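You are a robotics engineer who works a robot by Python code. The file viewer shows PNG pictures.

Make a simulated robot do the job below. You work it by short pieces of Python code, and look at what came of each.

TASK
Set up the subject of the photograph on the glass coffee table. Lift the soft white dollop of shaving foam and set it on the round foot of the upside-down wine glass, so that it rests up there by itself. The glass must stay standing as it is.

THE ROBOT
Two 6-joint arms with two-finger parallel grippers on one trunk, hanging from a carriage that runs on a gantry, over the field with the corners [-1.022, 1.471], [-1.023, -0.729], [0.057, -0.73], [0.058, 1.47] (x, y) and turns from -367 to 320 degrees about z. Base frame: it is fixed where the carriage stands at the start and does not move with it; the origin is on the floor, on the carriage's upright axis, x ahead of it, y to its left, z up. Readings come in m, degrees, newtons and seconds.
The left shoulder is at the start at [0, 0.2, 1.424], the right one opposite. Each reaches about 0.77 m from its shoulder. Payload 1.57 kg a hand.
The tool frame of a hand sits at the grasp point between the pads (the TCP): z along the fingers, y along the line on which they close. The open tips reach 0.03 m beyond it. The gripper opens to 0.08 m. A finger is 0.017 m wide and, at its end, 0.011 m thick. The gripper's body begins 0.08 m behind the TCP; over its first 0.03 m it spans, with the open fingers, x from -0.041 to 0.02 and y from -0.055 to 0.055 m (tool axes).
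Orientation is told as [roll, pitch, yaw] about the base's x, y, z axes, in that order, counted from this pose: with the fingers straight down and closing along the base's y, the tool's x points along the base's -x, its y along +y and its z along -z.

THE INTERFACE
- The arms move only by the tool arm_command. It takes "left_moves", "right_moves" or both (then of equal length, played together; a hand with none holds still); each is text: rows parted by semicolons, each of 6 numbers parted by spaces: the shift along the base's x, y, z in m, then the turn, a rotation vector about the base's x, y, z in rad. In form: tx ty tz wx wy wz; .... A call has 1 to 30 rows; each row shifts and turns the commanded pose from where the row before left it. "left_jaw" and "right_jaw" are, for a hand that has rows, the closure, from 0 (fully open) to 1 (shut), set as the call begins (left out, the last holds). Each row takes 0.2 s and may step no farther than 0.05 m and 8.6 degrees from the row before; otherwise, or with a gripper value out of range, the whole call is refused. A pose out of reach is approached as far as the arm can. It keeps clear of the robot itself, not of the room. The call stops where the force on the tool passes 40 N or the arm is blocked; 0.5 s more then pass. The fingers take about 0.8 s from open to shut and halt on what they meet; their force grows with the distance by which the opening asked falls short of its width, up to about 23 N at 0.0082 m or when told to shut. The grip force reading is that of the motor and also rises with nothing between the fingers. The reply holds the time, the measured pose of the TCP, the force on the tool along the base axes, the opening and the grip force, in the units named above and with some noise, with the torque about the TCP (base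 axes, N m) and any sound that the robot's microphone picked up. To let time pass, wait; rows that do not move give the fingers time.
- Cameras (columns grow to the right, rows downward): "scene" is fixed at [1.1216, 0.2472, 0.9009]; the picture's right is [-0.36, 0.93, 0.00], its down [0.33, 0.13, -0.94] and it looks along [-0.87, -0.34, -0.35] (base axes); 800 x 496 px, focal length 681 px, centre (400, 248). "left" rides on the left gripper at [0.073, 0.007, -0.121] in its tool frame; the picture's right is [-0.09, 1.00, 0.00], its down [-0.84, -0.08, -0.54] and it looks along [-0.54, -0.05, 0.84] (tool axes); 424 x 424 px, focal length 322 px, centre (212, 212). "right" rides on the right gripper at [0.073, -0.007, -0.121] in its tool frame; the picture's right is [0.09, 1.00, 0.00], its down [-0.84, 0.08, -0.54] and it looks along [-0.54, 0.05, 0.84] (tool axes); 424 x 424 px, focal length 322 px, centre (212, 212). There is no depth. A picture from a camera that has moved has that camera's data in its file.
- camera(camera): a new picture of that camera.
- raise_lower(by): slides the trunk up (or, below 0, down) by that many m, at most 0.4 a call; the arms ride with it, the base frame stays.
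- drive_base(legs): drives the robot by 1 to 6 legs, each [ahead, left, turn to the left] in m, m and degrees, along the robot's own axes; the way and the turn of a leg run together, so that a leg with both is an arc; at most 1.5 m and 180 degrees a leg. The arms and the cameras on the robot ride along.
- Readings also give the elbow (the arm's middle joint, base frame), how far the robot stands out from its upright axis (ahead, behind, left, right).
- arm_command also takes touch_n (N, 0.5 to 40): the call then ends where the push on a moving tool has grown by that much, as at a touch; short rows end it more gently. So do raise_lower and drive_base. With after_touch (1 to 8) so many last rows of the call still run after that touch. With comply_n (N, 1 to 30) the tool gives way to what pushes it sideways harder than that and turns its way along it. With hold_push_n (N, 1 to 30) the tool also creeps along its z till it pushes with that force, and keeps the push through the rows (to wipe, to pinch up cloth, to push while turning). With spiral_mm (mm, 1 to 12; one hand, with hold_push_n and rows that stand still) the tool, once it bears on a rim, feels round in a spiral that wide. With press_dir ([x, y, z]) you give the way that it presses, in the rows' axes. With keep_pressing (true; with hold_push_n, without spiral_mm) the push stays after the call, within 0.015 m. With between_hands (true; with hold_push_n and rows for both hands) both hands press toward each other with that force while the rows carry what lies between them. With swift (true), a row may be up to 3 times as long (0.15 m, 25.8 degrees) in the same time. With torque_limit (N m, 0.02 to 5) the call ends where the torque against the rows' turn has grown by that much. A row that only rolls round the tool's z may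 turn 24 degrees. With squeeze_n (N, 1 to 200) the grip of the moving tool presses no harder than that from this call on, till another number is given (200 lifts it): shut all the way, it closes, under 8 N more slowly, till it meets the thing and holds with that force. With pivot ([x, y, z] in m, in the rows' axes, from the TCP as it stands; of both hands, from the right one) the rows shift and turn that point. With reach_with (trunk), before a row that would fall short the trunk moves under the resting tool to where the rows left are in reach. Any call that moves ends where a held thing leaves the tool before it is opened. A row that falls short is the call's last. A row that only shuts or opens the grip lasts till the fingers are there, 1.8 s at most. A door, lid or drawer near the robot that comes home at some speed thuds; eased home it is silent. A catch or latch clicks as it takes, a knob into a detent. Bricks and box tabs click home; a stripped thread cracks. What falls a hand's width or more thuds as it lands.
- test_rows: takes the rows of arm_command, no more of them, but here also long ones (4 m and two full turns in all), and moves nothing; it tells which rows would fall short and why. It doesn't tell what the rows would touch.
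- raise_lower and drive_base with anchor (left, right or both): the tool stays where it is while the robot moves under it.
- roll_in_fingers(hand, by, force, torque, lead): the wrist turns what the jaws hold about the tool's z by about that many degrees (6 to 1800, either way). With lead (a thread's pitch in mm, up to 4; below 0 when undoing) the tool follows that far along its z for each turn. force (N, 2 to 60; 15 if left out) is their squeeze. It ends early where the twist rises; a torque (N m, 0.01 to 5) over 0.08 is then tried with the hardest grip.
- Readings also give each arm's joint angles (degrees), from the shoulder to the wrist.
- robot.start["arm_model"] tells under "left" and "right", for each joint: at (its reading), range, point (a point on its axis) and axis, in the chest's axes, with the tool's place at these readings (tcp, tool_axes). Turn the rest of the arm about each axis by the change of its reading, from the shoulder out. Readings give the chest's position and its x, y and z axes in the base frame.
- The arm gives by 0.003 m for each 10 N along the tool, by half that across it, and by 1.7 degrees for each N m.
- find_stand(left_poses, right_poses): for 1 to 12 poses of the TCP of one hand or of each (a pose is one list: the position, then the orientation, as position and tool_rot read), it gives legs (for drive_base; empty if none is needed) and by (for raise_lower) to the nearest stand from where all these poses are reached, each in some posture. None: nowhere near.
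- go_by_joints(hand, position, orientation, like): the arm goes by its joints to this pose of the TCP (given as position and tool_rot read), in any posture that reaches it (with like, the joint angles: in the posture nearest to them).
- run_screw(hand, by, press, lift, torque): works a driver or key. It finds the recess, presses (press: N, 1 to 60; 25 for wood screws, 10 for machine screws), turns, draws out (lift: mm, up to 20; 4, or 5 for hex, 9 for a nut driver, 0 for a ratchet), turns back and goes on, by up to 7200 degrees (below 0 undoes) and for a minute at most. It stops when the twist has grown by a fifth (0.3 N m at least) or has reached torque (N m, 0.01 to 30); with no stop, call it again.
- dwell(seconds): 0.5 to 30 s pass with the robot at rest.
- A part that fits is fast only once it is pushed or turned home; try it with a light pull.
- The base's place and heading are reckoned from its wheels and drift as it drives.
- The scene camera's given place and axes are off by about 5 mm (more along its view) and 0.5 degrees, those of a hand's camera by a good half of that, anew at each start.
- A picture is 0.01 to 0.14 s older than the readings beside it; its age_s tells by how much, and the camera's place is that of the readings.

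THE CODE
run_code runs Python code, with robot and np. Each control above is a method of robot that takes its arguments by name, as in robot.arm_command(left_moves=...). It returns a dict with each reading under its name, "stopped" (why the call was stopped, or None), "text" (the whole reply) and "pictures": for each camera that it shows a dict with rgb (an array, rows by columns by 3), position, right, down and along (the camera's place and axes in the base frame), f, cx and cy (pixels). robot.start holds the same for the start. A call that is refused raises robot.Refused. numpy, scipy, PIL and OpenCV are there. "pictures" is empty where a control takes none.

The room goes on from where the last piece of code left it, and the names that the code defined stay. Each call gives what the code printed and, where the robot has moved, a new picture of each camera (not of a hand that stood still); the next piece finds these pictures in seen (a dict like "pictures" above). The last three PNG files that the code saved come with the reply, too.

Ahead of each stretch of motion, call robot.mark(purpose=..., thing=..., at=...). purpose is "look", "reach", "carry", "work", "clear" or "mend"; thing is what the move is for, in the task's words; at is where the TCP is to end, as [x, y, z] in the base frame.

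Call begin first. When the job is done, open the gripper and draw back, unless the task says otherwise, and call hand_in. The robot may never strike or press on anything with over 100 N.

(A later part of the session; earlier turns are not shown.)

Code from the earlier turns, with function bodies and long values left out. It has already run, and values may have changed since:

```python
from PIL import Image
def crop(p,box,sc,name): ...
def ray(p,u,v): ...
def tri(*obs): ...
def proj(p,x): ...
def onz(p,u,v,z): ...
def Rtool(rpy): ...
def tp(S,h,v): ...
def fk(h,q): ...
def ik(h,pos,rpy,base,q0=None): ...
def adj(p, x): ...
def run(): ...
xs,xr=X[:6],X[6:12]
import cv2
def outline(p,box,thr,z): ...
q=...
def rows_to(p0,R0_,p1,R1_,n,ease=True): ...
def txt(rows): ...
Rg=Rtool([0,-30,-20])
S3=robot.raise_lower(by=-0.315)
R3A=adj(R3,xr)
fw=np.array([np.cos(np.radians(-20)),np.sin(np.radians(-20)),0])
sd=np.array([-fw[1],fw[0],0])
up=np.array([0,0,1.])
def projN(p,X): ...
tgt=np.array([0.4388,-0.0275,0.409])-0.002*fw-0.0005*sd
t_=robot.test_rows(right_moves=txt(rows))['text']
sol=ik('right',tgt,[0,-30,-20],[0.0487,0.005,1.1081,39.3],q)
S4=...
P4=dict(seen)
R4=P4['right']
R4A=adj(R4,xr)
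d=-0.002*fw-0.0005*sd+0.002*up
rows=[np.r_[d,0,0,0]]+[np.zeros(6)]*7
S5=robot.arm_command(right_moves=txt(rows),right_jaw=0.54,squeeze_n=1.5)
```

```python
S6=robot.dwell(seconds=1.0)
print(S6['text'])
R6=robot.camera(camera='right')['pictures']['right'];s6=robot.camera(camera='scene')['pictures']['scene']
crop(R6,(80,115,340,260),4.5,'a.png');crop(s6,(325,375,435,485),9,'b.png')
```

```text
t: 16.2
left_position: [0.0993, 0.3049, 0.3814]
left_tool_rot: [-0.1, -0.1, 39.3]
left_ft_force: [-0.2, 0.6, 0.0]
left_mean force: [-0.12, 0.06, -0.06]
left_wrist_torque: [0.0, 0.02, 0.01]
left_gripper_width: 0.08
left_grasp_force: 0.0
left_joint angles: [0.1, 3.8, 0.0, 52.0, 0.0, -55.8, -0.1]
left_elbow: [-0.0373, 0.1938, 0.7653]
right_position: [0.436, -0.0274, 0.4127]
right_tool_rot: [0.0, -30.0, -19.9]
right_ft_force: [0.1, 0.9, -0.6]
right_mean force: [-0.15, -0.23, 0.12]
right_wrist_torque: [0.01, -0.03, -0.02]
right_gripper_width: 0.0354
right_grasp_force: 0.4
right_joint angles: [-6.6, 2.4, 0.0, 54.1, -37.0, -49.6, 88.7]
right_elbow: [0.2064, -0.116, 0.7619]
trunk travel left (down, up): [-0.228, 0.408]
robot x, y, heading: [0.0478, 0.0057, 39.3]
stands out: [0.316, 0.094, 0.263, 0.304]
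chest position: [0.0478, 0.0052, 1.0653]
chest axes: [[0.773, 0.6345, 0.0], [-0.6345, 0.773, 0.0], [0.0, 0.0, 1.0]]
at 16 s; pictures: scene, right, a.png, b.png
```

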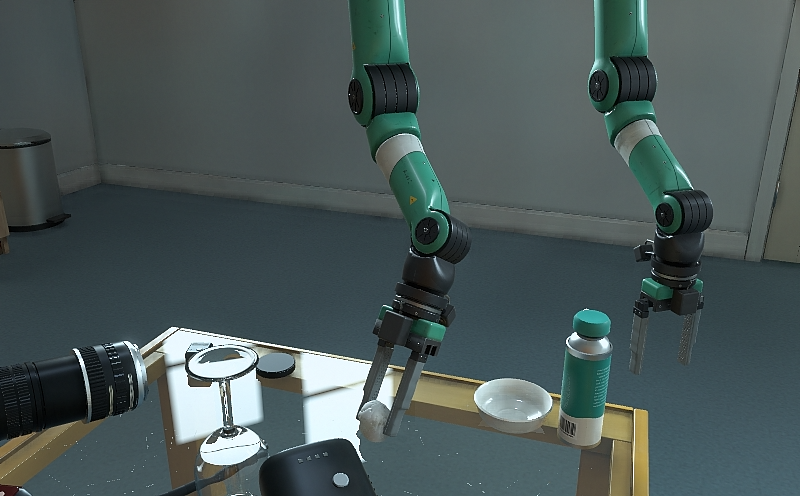

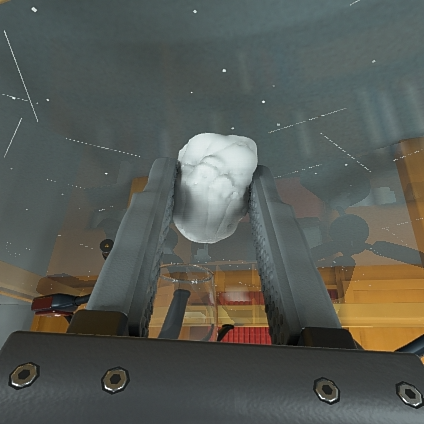

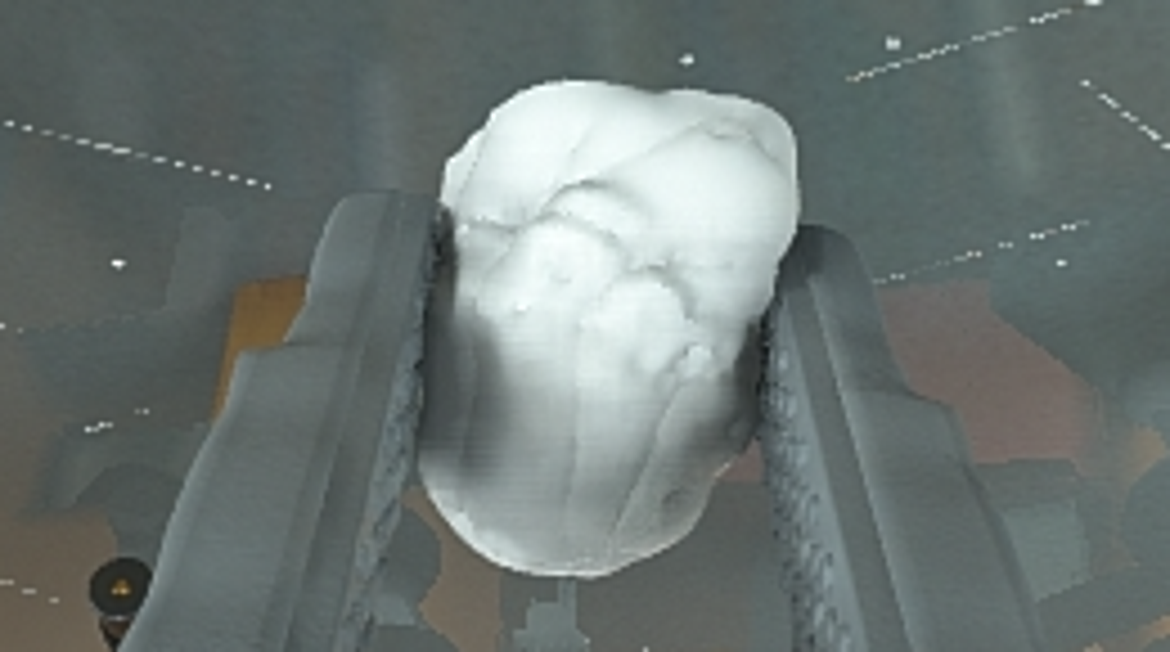

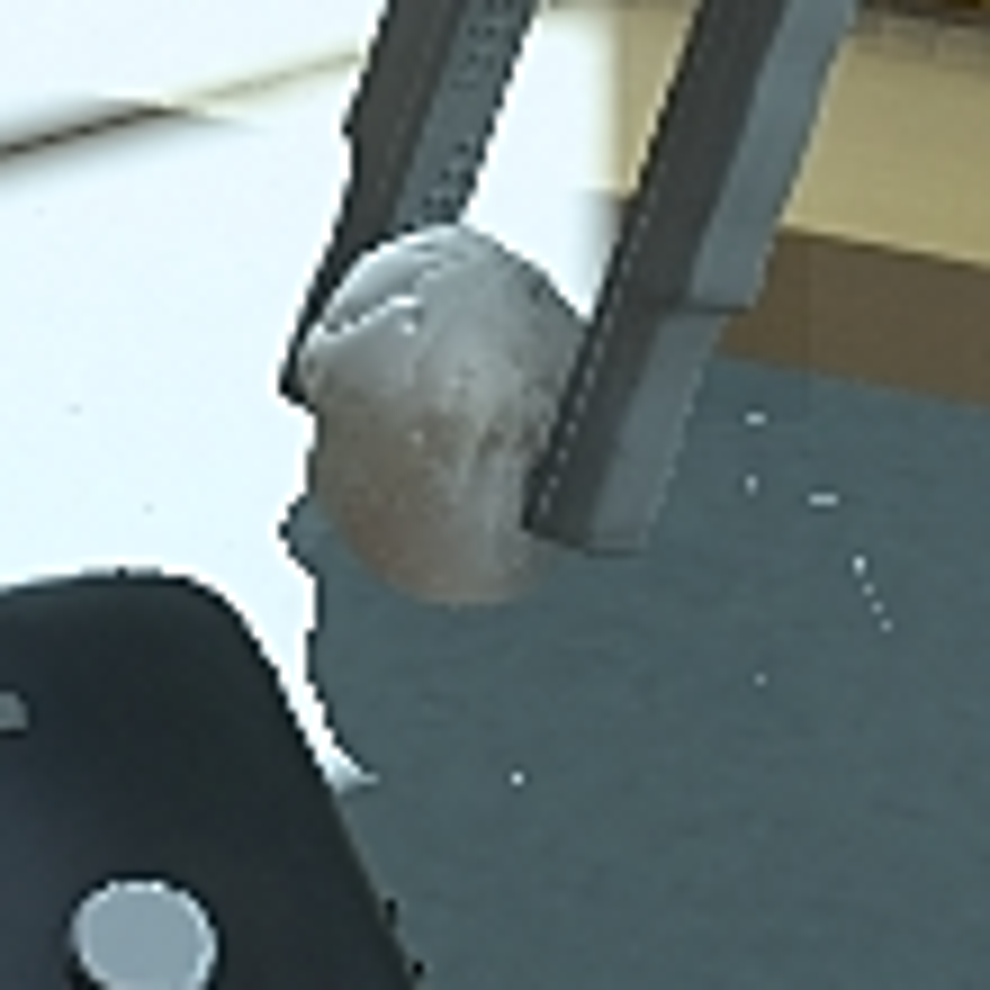

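```python
robot.mark(purpose='carry',thing='dollop of shaving foam',at=[0.626,-0.113,0.60])
S7=robot.raise_lower(by=0.03)
print(S7['text'])
R7=robot.camera(camera='right')['pictures']['right'];s7=robot.camera(camera='scene')['pictures']['scene']
crop(R7,(80,115,340,260),4.5,'a.png');crop(s7,(325,355,435,465),9,'b.png')
```

```text
t: 17.2
left_position: [0.1, 0.3062, 0.4111]
left_tool_rot: [-0.1, -0.1, 39.3]
left_ft_force: [0.0, -0.3, 0.2]
left_wrist_torque: [0.02, -0.03, 0.03]
left_gripper_width: 0.08
left_grasp_force: 0.0
left_joint angles: [0.1, 4.3, 0.0, 50.6, 0.0, -54.8, -0.1]
left_elbow: [-0.0348, 0.194, 0.7976]
right_position: [0.4375, -0.0271, 0.443]
right_tool_rot: [0.1, -30.0, -19.9]
right_ft_force: [-0.1, -0.7, 0.1]
right_wrist_torque: [0.02, -0.01, 0.03]
right_gripper_width: 0.0353
right_grasp_force: 0.6
right_joint angles: [-6.5, 2.9, 0.0, 52.8, -37.4, -48.9, 89.3]
right_elbow: [0.2104, -0.1135, 0.7968]
trunk travel left (down, up): [-0.258, 0.378]
robot x, y, heading: [0.0478, 0.0057, 39.3]
stands out: [0.316, 0.094, 0.263, 0.305]
chest position: [0.0488, 0.0048, 1.0996]
chest axes: [[0.773, 0.6345, 0.0], [-0.6345, 0.773, 0.0], [0.0, 0.0, 1.0]]
at 17 s; pictures: scene, right, left, a.png, b.png
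```

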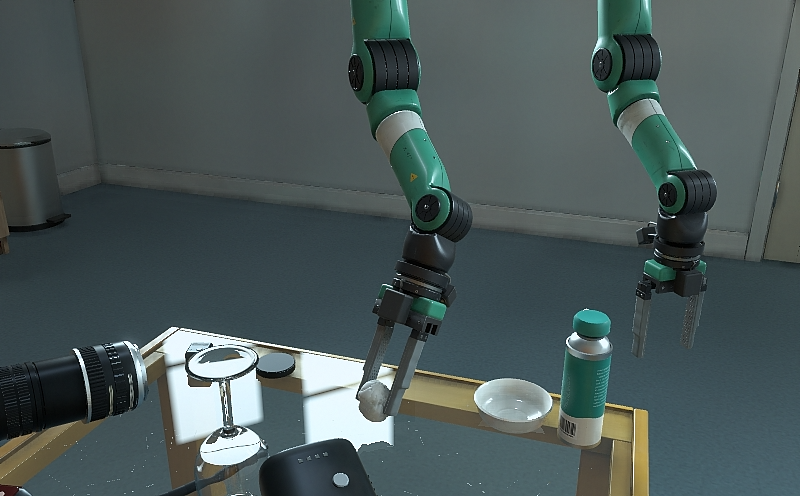

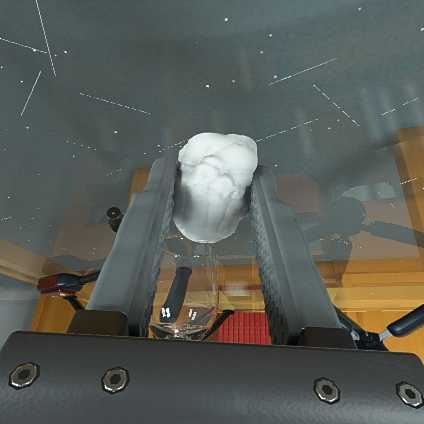

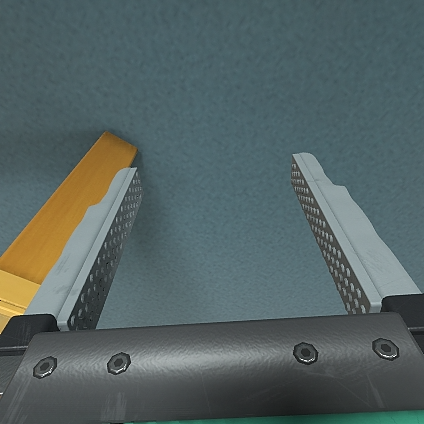

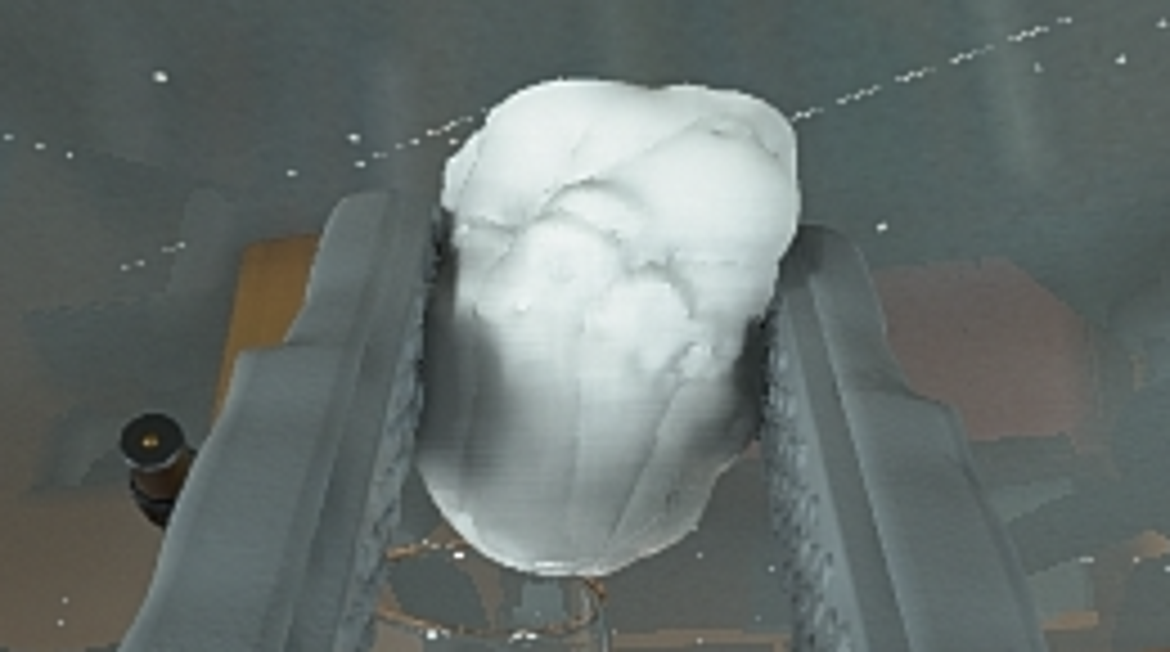

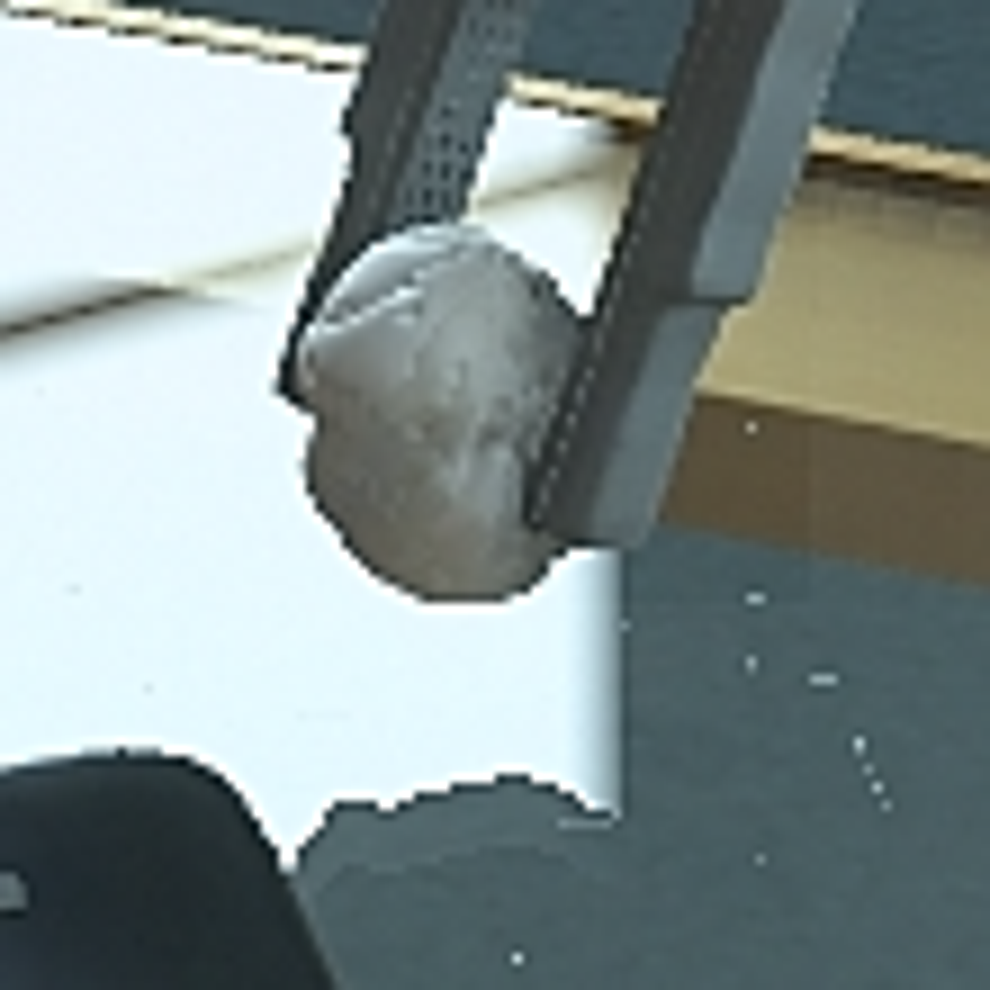

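```python
def arc(p0,p1,yaw0,yaw1,n=20,tilt=30):
    t=np.linspace(0,1,n+1);s=(1-np.cos(np.pi*t))/2
    p0=np.array(p0);p1=np.array(p1)
    sz=1-(1-s)**2.4
    pts=np.c_[p0[0]+(p1[0]-p0[0])*s,p0[1]+(p1[1]-p0[1])*s,p0[2]+(p1[2]-p0[2])*sz]
    yw=yaw0+(yaw1-yaw0)*(1-(1-s)**1.6)
    rows=[np.r_[pts[i+1]-pts[i],0,0,np.radians(yw[i+1]-yw[i])] for i in range(n)]
    return pts,yw,rows
for by in (0.095,):
    pts,yw,rows=arc([0.4375,-0.0271,0.443+by],[0.6255,-0.113,0.628],-20,0)
    for p_,y_ in list(zip(pts,yw))[::2]: print(p_.round(3),round(y_),ik('right',p_,[0,-30,y_],[0.0485,0.005,1.098+by,39.3],q))
    print(ik('right',[0.6255,-0.113,0.597],[0,-30,0],[0.0485,0.005,1.098+by,39.3],q))
```

```text
[ 0.438 -0.027  0.538] -20 (array([ -6.,   3.,  53., -37., -49.,  89.]), 0.0)
[ 0.442 -0.029  0.543] -19 (array([ -5.,   2.,  56., -36., -50.,  85.]), 0.0)
[ 0.455 -0.035  0.557] -17 (array([ -1.,   0.,  62., -33., -50.,  76.]), 0.0)
[ 0.476 -0.045  0.576] -14 (array([  5.,  -1.,  69., -29., -51.,  63.]), 0.0)
[ 0.502 -0.057  0.595] -10 (array([ 12.,  -1.,  74., -23., -51.,  49.]), 0.0)
[ 0.532 -0.07   0.611] -7 (array([ 19.,   1.,  76., -17., -51.,  35.]), 0.0)
[ 0.561 -0.083  0.621] -4 (array([ 24.,   5.,  74., -12., -51.,  24.]), 0.0)
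[ 0.587 -0.095  0.626] -2 (array([ 28.,   9.,  70.,  -8., -50.,  16.]), 0.0)
[ 0.608 -0.105  0.628] 0 (array([ 31.,  13.,  65.,  -6., -48.,  11.]), 0.0)
[ 0.621 -0.111  0.628] 0 (array([ 33.,  16.,  60.,  -5., -47.,   9.]), 0.0)
[ 0.626 -0.113  0.628] 0 (array([ 33.,  17.,  59.,  -4., -46.,   8.]), 0.0)
(array([ 33.,  22.,  43.,  -5., -35.,  10.]), 0.0)
at 17 s; pictures: none, as the robot has not moved
```

```python
robot.mark(purpose='carry',thing='dollop of shaving foam',at=[0.6255,-0.113,0.60])
S8=robot.raise_lower(by=0.095)
print(S8['right_position'],S8['right_gripper_width'],S8['right_grasp_force'],S8['stopped'])
R8=robot.camera(camera='right')['pictures']['right']
held=R8['rgb'][145:190,195:240].mean();print('held',held,R7['rgb'][145:190,195:240].mean())
pts,yw,rows=arc(S8['right_position'],[0.6255,-0.113,0.628],-20,0)
t_=robot.test_rows(right_moves=txt(rows))['text'];print(t_)
if held>170 and 'every row' in t_ and not S8['stopped']:
    S9=robot.arm_command(right_moves=txt(rows));print(S9['text'])
```

```text
[0.4358, -0.0267, 0.5375] 0.0353 0.1 None
held 233.79753086419754 221.63456790123456
every row is in reach
t: 23.6
left_position: [0.099, 0.3048, 0.5067]
left_tool_rot: [-0.1, -0.1, 39.3]
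left_ft_force: [-0.2, -0.7, -0.1]
left_wrist_torque: [0.0, -0.01, 0.05]
left_gripper_width: 0.08
left_grasp_force: 0.0
left_joint angles: [0.1, 4.1, 0.0, 51.2, 0.0, -55.2, -0.1]
left_elbow: [-0.0318, 0.1934, 0.8934]
right_position: [0.627, -0.1149, 0.6268]
right_tool_rot: [0.2, -30.1, -0.1]
right_ft_force: [0.1, -0.6, 0.1]
right_wrist_torque: [0.02, -0.02, -0.02]
right_gripper_width: 0.0353
right_grasp_force: 0.4
right_joint angles: [33.7, 17.1, 0.0, 58.5, -3.8, -45.7, 7.7]
right_elbow: [0.2968, -0.1347, 0.9141]
right joints allow a turn about the tool's z of: [160.0, -180.0]
trunk travel left (down, up): [-0.353, 0.283]
robot x, y, heading: [0.0478, 0.0057, 39.3]
stands out: [0.406, 0.094, 0.263, 0.496]
chest position: [0.0474, 0.0066, 1.1926]
chest axes: [[0.773, 0.6345, 0.0], [-0.6345, 0.773, 0.0], [0.0, 0.0, 1.0]]
at 24 s; pictures: scene, right, left
```

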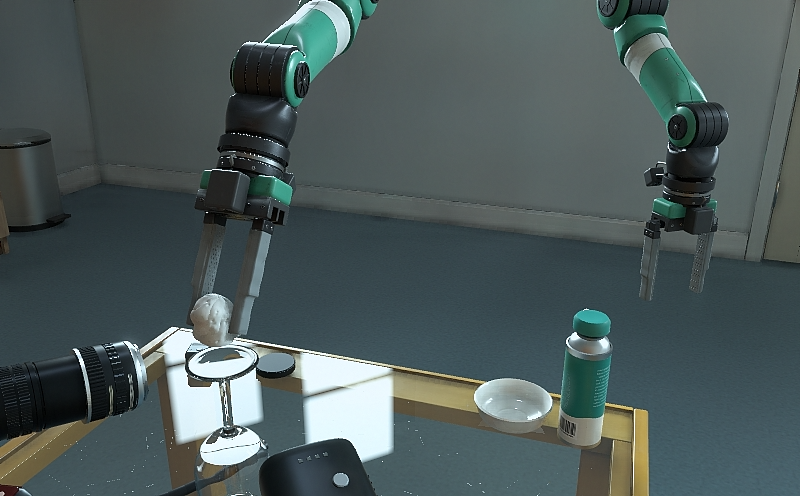

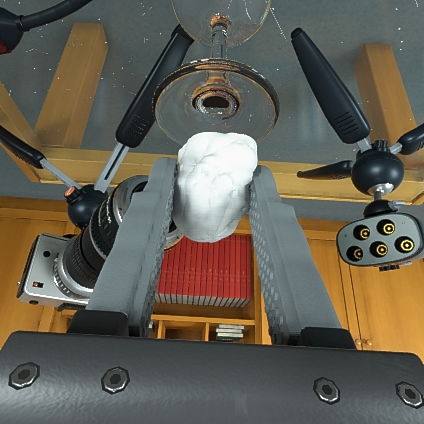

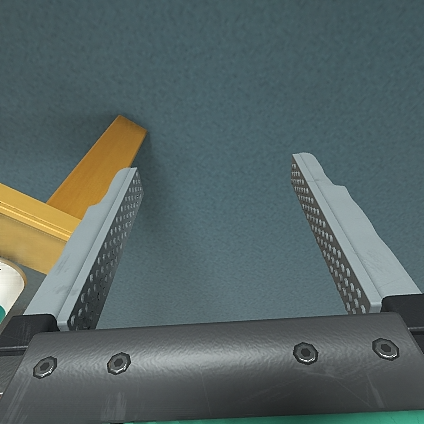

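```python
P9=dict(seen);R9=P9['right'];R9A=adj(R9,xr);s9=P9['scene'];s9A=adj(s9,xs)
from PIL import ImageDraw
def over(p,box,k,name,ptsl):
    im=Image.fromarray(p['rgb']).crop(box);im=im.resize((im.width*k,im.height*k),Image.BICUBIC);d=ImageDraw.Draw(im)
    for pts_,col in ptsl:
        for u,v in (projN(p,np.array(pts_))-box[:2])*k: d.ellipse((u-2,v-2,u+2,v+2),fill=col)
    im.save(name)
th=np.linspace(0,2*np.pi,40)
circ=lambda c,r:np.array(c)+r*np.c_[np.cos(th),np.sin(th),0*th]
w=S9['right_gripper_width']/2
tips=[tp(S9,'right',[x,y,0.03]) for x in(-.0085,.0085) for y in (-w,w,w+.011)]
over(R9A,(135,40,295,190),7,'a.png',[(circ([0.6375,-0.1135,0.565],0.034),'red'),(tips,'lime')])
over(s9A,(170,280,280,395),9,'b.png',[(circ([0.6375,-0.1135,0.565],0.034),'red'),(tips,'lime')])
print(R9['position'],tp(S9,'right',[0.073,-0.007,-0.121]))
```

```text
[ 0.503  -0.1211  0.6972] [ 0.50316101 -0.1221062   0.69485126]
at 24 s; pictures: a.png, b.png
```

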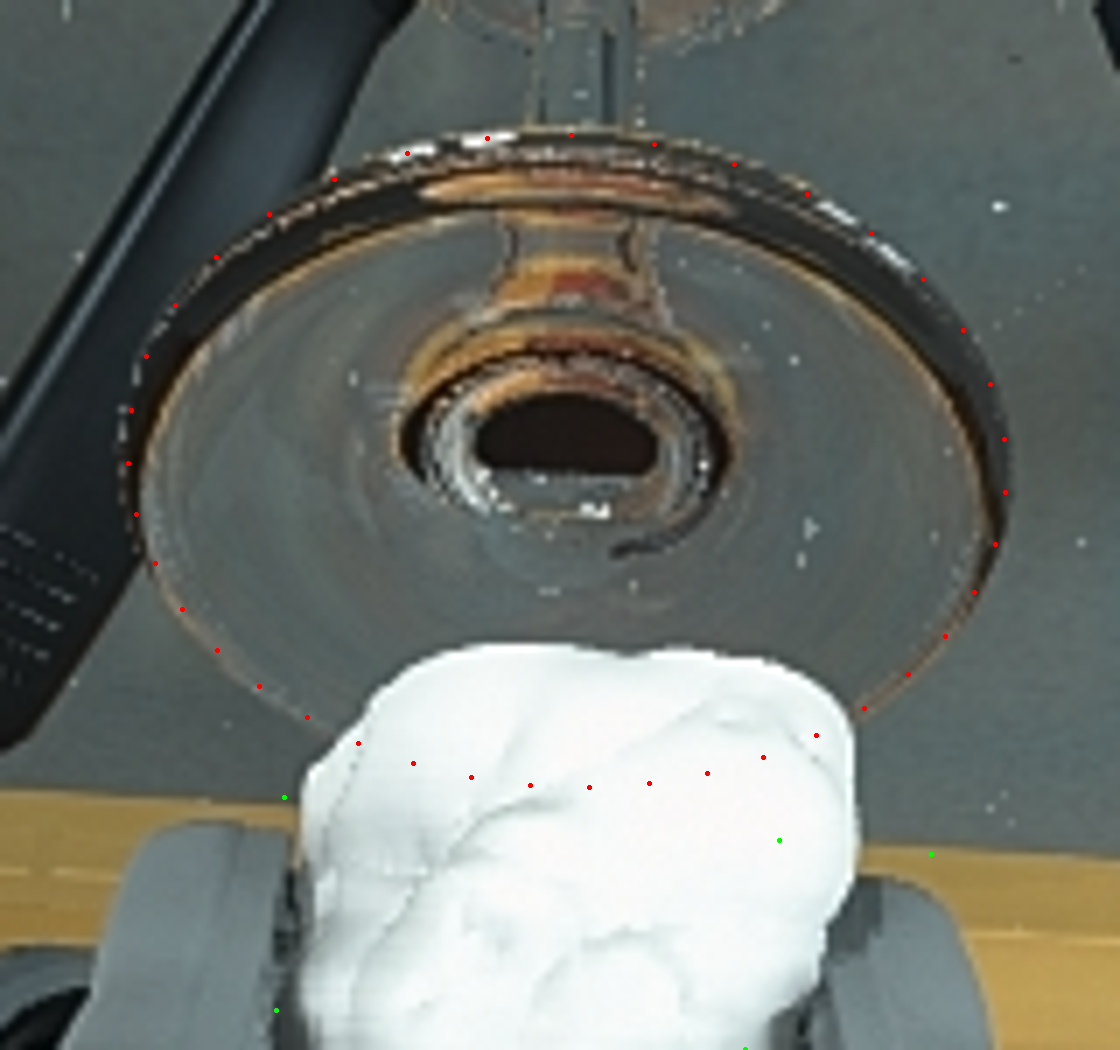

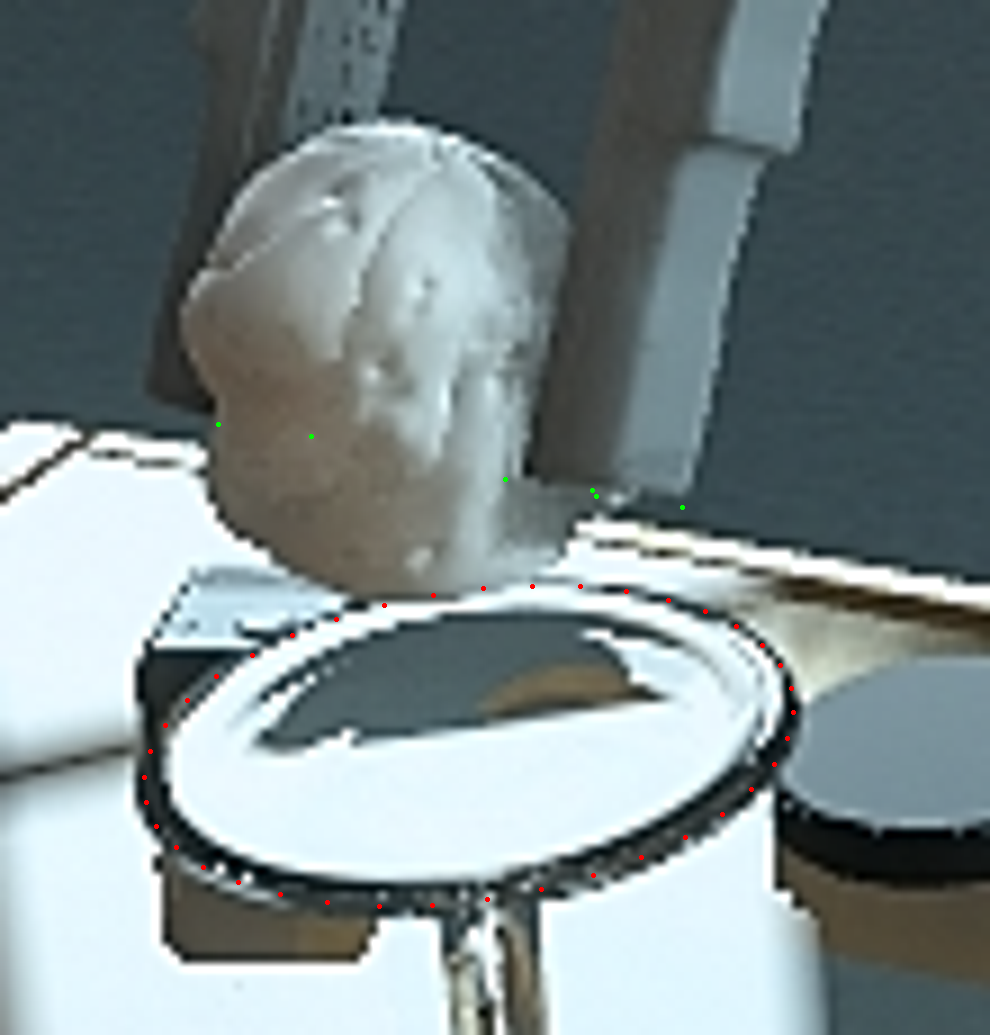

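```python
def tcp_now(n=4):
    out=[]
    for i in range(n):
        c=robot.camera(camera='right')
        if 'right_position' in c: out.append(c['right_position'])
        else: out.append(c['pictures']['right']['position']-Rtool([0,-30,0])@np.array([0.073,-0.007,-0.121]))
    return np.mean(out,0)
p=tcp_now();print(p)
tgt=np.array([0.6258,-0.1128,0.600])
Rp=Rtool([0,-30,0])
robot.mark(purpose='carry',thing='dollop of shaving foam',at=tgt.tolist())
S10=robot.arm_command(right_moves=txt(rows_to(p,Rp,tgt,Rp,10)),touch_n=2)
print(S10['text'])
R10=robot.camera(camera='right')['pictures']['right'];s10=robot.camera(camera='scene')['pictures']['scene']
crop(R10,(120,90,310,260),6,'a.png');crop(s10,(170,295,280,410),9,'b.png');print(tcp_now())
```

```text
[ 0.62671985 -0.1141      0.62891093]
t: 26.0
left_position: [0.0991, 0.3048, 0.5067]
left_tool_rot: [-0.1, -0.1, 39.3]
left_ft_force: [1.1, 0.2, -0.3]
left_wrist_torque: [-0.01, 0.02, -0.07]
left_gripper_width: 0.08
left_grasp_force: 0.1
left_joint angles: [0.1, 4.1, 0.0, 51.2, 0.0, -55.2, -0.1]
left_elbow: [-0.0318, 0.1934, 0.8934]
right_position: [0.6269, -0.1119, 0.6014]
right_tool_rot: [0.2, -30.2, -0.1]
right_ft_force: [-0.4, -0.9, 0.3]
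right_wrist_torque: [0.04, 0.01, -0.01]
right_gripper_width: 0.0353
right_grasp_force: 0.1
right_joint angles: [33.2, 21.1, 0.0, 44.4, -5.1, -35.6, 9.6]
right_elbow: [0.3143, -0.1337, 0.9201]
right joints allow a turn about the tool's z of: [160.0, -180.0]
trunk travel left (down, up): [-0.353, 0.283]
robot x, y, heading: [0.0478, 0.0057, 39.3]
stands out: [0.408, 0.094, 0.263, 0.493]
chest position: [0.0475, 0.0066, 1.1926]
chest axes: [[0.773, 0.6345, 0.0001], [-0.6345, 0.773, 0.0], [-0.0001, 0.0, 1.0]]
[ 0.62611985 -0.1128      0.60001093]
at 26 s; pictures: scene, right, a.png, b.png
```

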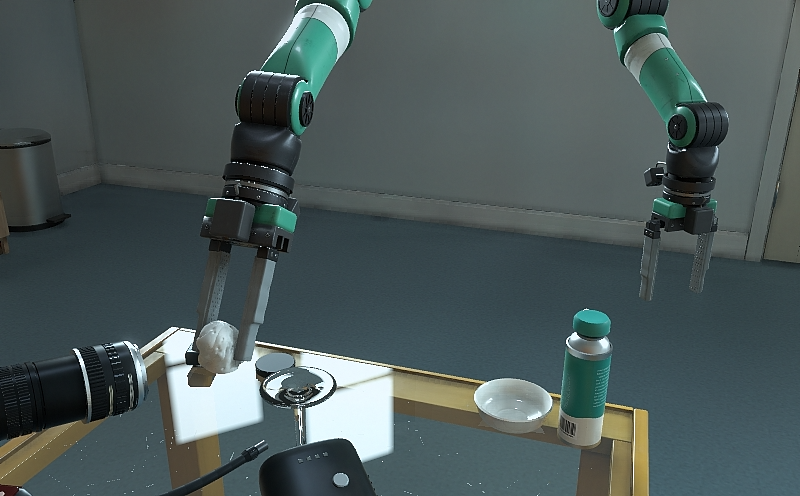

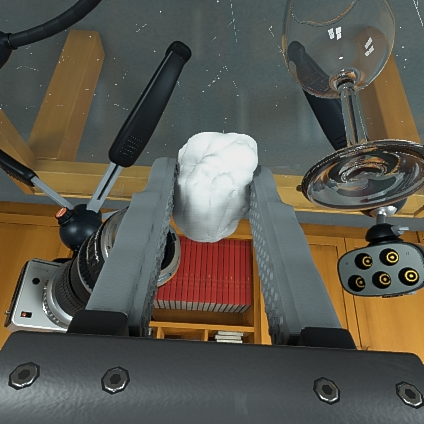

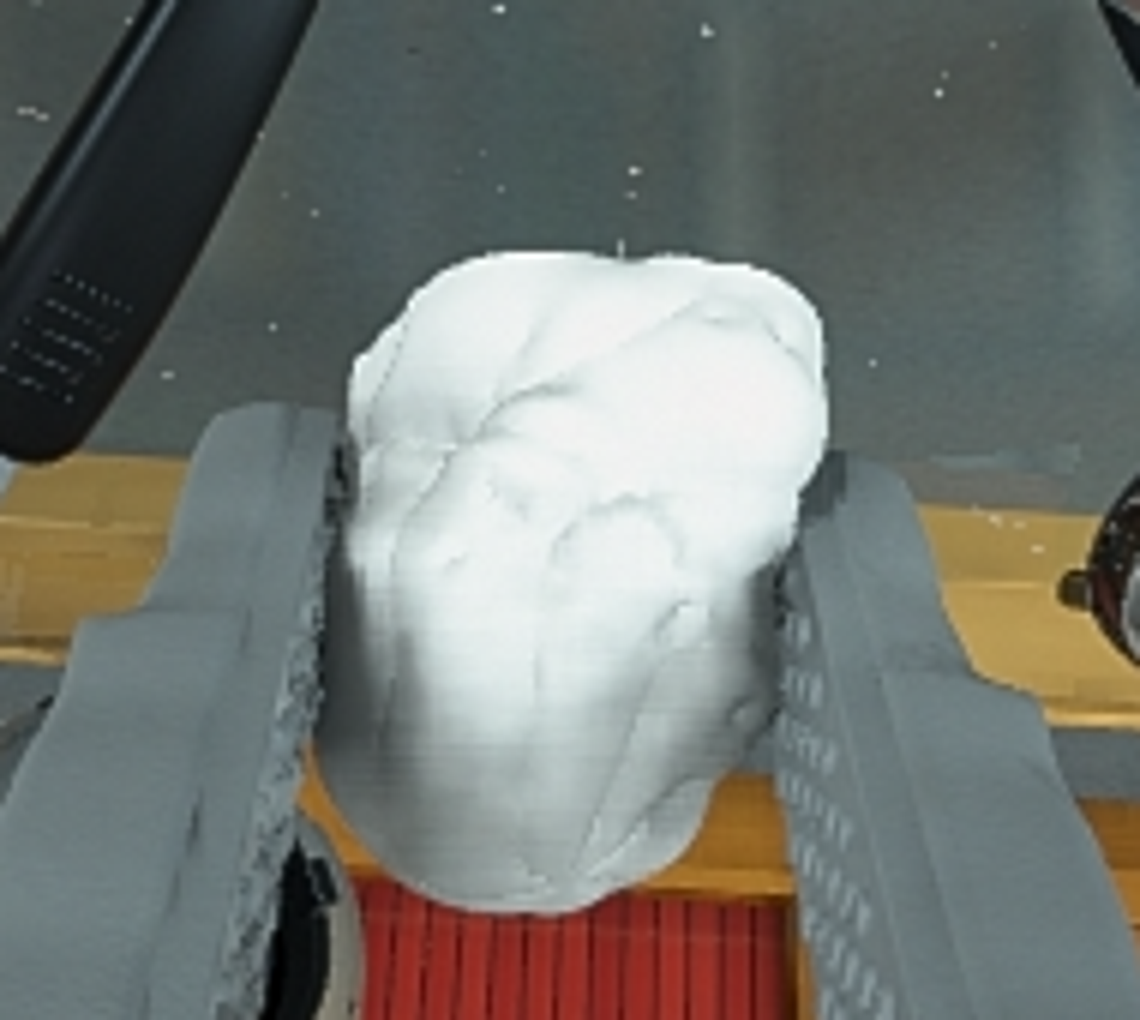

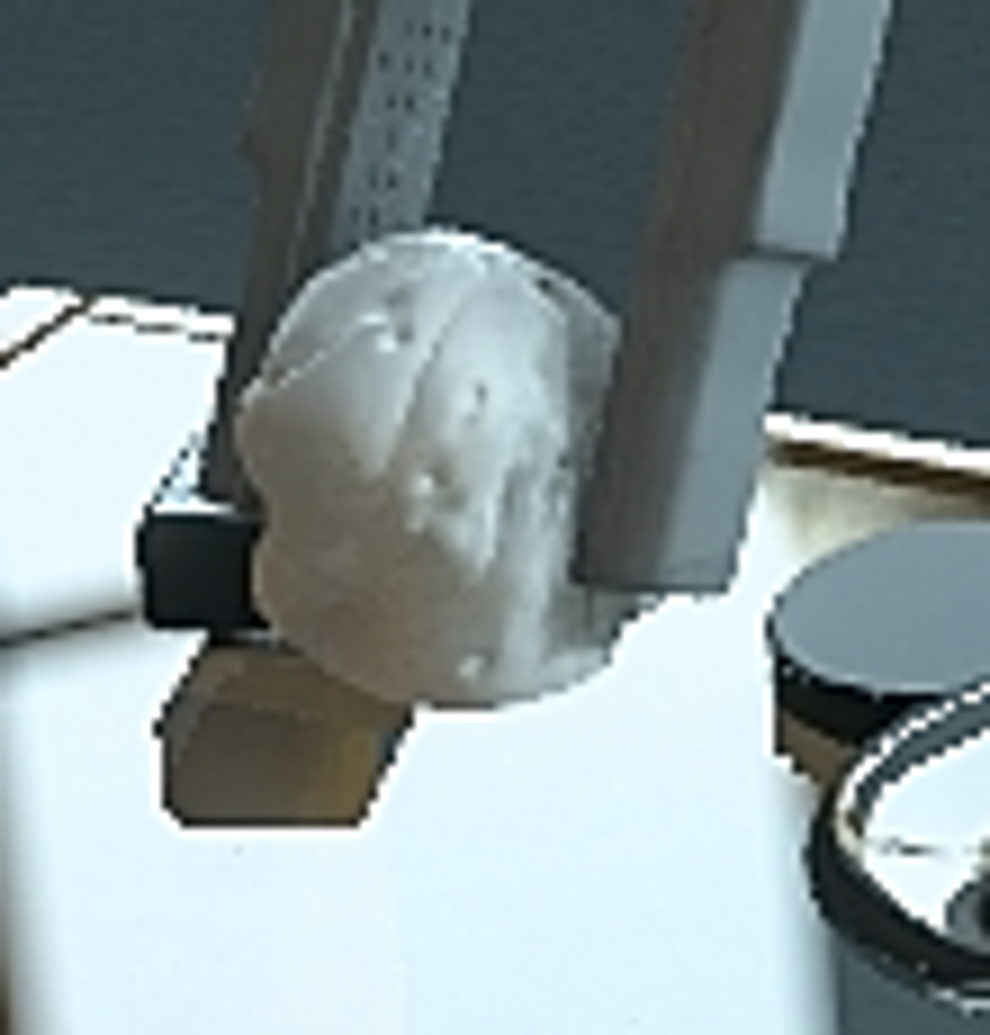

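```python
import time
time.sleep(1.0)
R11=robot.camera(camera='right')['pictures']['right'];s11=robot.camera(camera='scene')['pictures']['scene']
R11A,s11A=adj(R11,xr),adj(s11,xs)
def shift(a,b,box):
    f=lambda p:cv2.cvtColor(p['rgb'][box[1]:box[3],box[0]:box[2]],cv2.COLOR_RGB2GRAY).astype(np.float32)
    return cv2.phaseCorrelate(f(a),f(b))
print(shift(s10,s11,(255,360,345,420)),shift(R10,R11,(296,130,424,220)))
c,res=tri((s11A,298.5,387),(R11A,367,175));print(c,res)
print(onz(s11A,298.5,387,0.565),onz(R11A,366,178,0.565))
c=onz(s11A,298.5,386.5,0.565)
over(R11A,(280,110,424,230),8,'a.png',[(circ(c,0.034),'red')])
over(s11A,(245,350,355,450),9,'b.png',[(circ(c,0.034),'red')])
crop(R11,(250,0,424,230),5,'c.png')
```

```text
((4.789658527215579e-05, 0.0030567134951233754), 1.0032025258629411) ((0.004698561304799398, 0.005345159409280598), 1.000814457072152)
[ 0.6465 -0.026   0.5617] [0.0003, 0.0003]
[ 0.65101879 -0.0229671   0.565     ] [ 0.64487673 -0.02832246  0.565     ]
at 26 s; pictures: a.png, b.png, c.png
```

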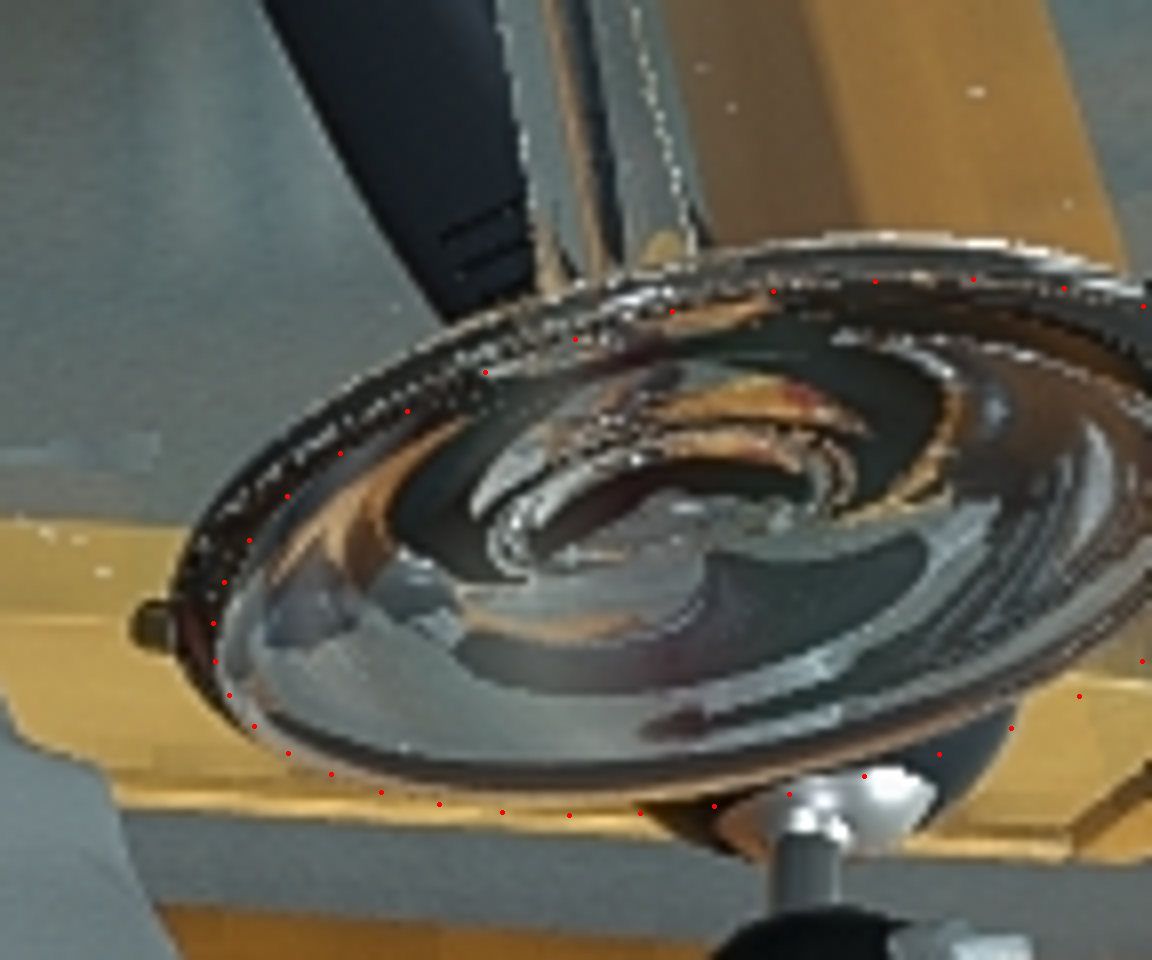

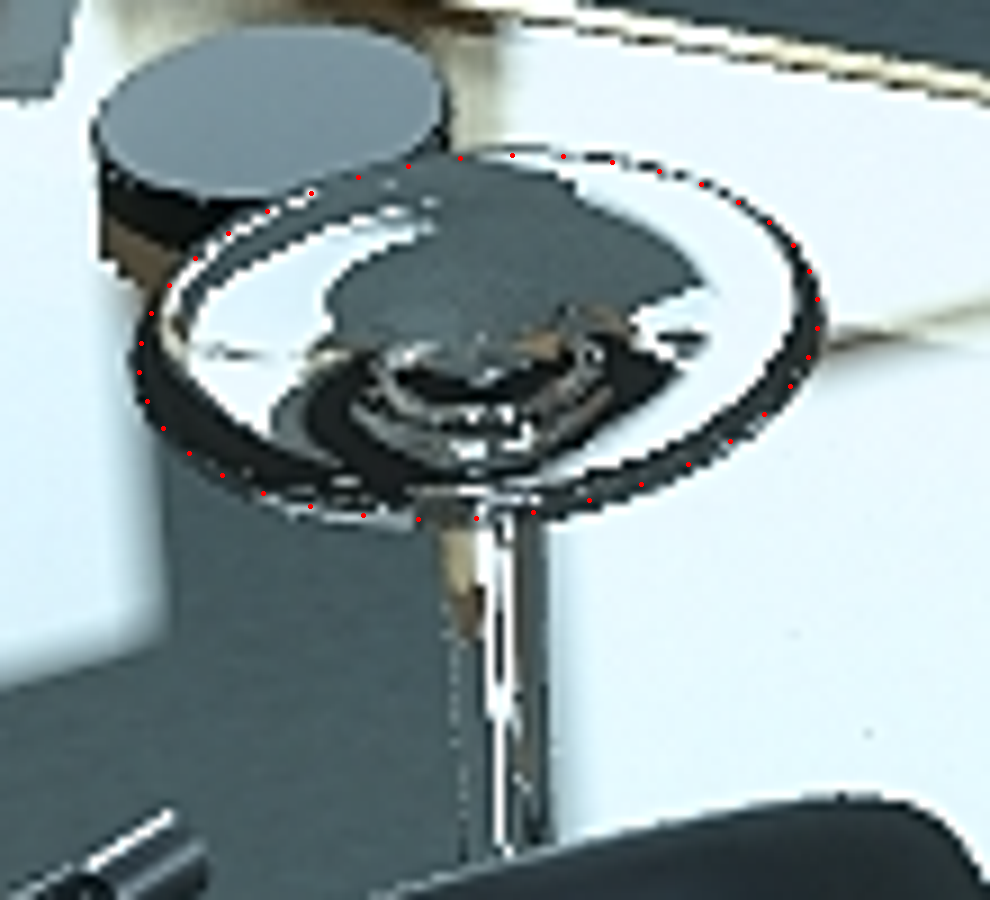

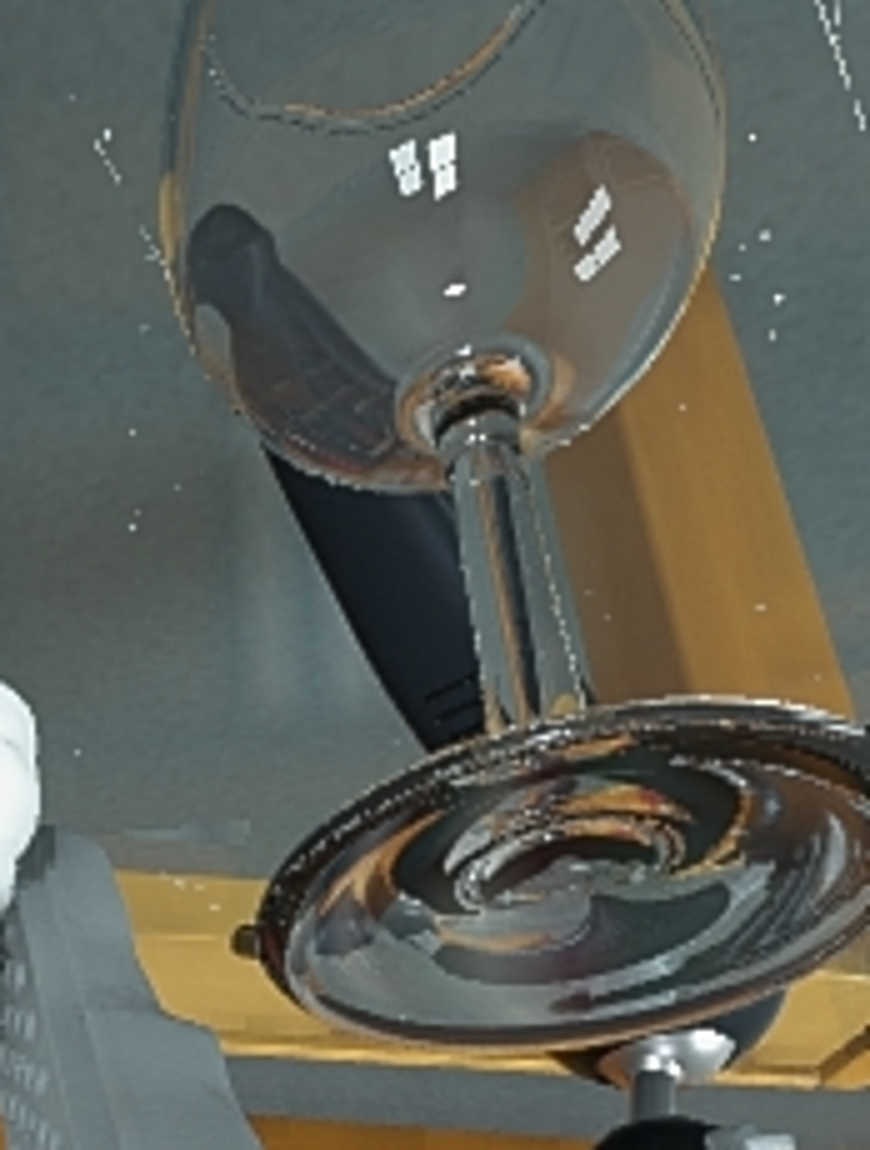

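```python
B=[0.0475,0.0066,1.1926,39.3]
for z_ in (0.622,0.598): print(ik('right',[0.636,-0.0245,z_],[0,-30,0],B,q))
p=tcp_now();p1=np.array([0.636,-0.0245,0.62])
n=14;t=np.linspace(0,1,n+1);s_=((1-np.cos(np.pi*t))/2)[:,None]
c1=p+[0,0,0.03];c2=np.array([p[0],p[1]+0.02,0.622])
pts=(1-s_)**3*p+3*(1-s_)**2*s_*c1+3*(1-s_)*s_**2*c2+s_**3*p1
print(pts.round(3))
rows=[np.r_[d,0,0,0] for d in np.diff(pts,axis=0)]
t_=robot.test_rows(right_moves=txt(rows+[np.r_[0,0,-0.022,0,0,0]]))['text'];print(t_)
if 'every row' in t_:
    robot.mark(purpose='carry',thing='dollop of shaving foam',at=[0.636,-0.0245,0.60])
    S12=robot.arm_command(right_moves=txt(rows));print(S12['text'])
```

```text
(array([ 20.,  27.,  41., -15., -40.,  29.]), 0.0)
(array([ 20.,  36.,  14., -24., -24.,  39.]), 2.8)
[[ 0.626 -0.113  0.6  ]
 [ 0.626 -0.113  0.601]
 [ 0.626 -0.113  0.604]
 [ 0.626 -0.112  0.609]
 [ 0.626 -0.11   0.613]
 [ 0.626 -0.107  0.617]
 [ 0.627 -0.102  0.62 ]
 [ 0.627 -0.094  0.622]
 [ 0.628 -0.084  0.622]
 [ 0.63  -0.072  0.622]
 [ 0.631 -0.058  0.621]
 [ 0.633 -0.045  0.621]
 [ 0.635 -0.034  0.62 ]
 [ 0.636 -0.027  0.62 ]
 [ 0.636 -0.024  0.62 ]]
right hand would fall short: row 15 (row 15: the arm is stretched; short by 0.003 m and 0.0 degrees; the last pose is in reach with the trunk moved by -0.05 m; with reach_with the robot looks for a place from which the rows are in reach)
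at 26 s; pictures: scene
```

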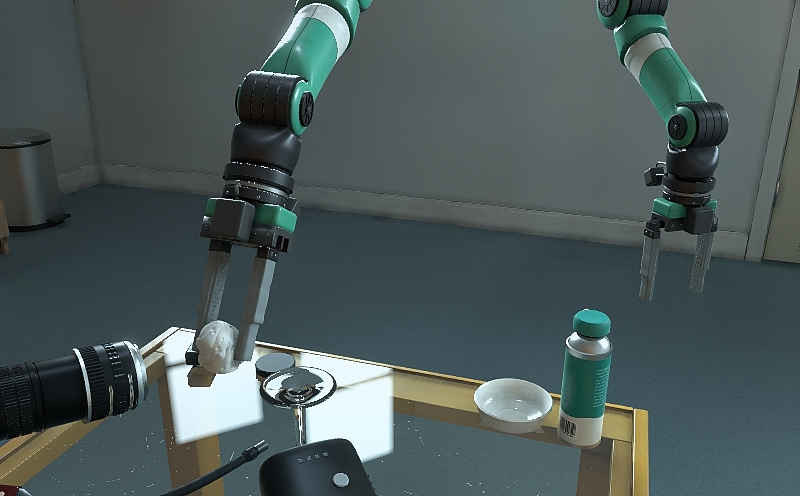

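```python
yaw=14
fw2=np.array([np.cos(np.radians(yaw)),np.sin(np.radians(yaw)),0]);sd2=np.array([-fw2[1],fw2[0],0])
p1=np.array([0.648,-0.025,0.62])-0.012*fw2
for z_ in (0.62,0.599): print(ik('right',[p1[0],p1[1],z_],[0,-30,yaw],B,q))
pts=(1-s_)**3*p+3*(1-s_)**2*s_*c1+3*(1-s_)*s_**2*c2+s_**3*p1
rows=[np.r_[d,0,0,np.radians(yaw)*k] for d,k in zip(np.diff(pts,axis=0),np.diff(s_[:,0]**2))]
t_=robot.test_rows(right_moves=txt(rows))['text'];print(t_)
if 'every row' in t_:
    robot.mark(purpose='carry',thing='dollop of shaving foam',at=[float(p1[0]),float(p1[1]),0.60])
    S12=robot.arm_command(right_moves=txt(rows));print(S12['text'])
    time.sleep(.3)
    R12=robot.camera(camera='right')['pictures']['right'];s12=robot.camera(camera='scene')['pictures']['scene']
    R12A,s12A=adj(R12,xr),adj(s12,xs)
    c=[0.649,-0.0245,0.564]
    over(R12A,(135,50,295,200),7,'a.png',[(circ(c,0.034),'red')])
    over(s12A,(245,305,355,420),9,'b.png',[(circ(c,0.034),'red')])
```

```text
(array([ 25.,  25.,  43.,  -1., -38.,   1.]), 0.0)
(array([ 25.,  32.,  23.,  -1., -25.,   1.]), 0.0)
every row is in reach
t: 29.4
left_position: [0.0989, 0.3048, 0.5067]
left_tool_rot: [-0.1, -0.1, 39.3]
left_ft_force: [-0.7, 0.2, 0.5]
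left_wrist_torque: [-0.03, 0.01, -0.01]
left_gripper_width: 0.08
left_grasp_force: 0.0
left_joint angles: [0.1, 4.1, 0.0, 51.2, 0.0, -55.2, -0.1]
left_elbow: [-0.0318, 0.1934, 0.8934]
right_position: [0.6356, -0.0272, 0.6204]
right_tool_rot: [-0.2, -30.1, 14.1]
right_ft_force: [0.5, 0.0, -0.6]
right_wrist_torque: [0.01, 0.05, 0.01]
right_gripper_width: 0.0353
right_grasp_force: 0.6
right_joint angles: [24.3, 24.8, 0.0, 43.6, -1.2, -38.4, 1.9]
right_elbow: [0.3251, -0.1091, 0.9315]
right joints allow a turn about the tool's z of: [170.0, -170.0]
trunk travel left (down, up): [-0.353, 0.283]
robot x, y, heading: [0.0478, 0.0057, 39.3]
stands out: [0.465, 0.094, 0.263, 0.434]
chest position: [0.0474, 0.0066, 1.1926]
chest axes: [[0.773, 0.6345, 0.0], [-0.6345, 0.773, 0.0], [0.0, 0.0, 1.0]]
at 29 s; pictures: scene, right, a.png, b.png
```

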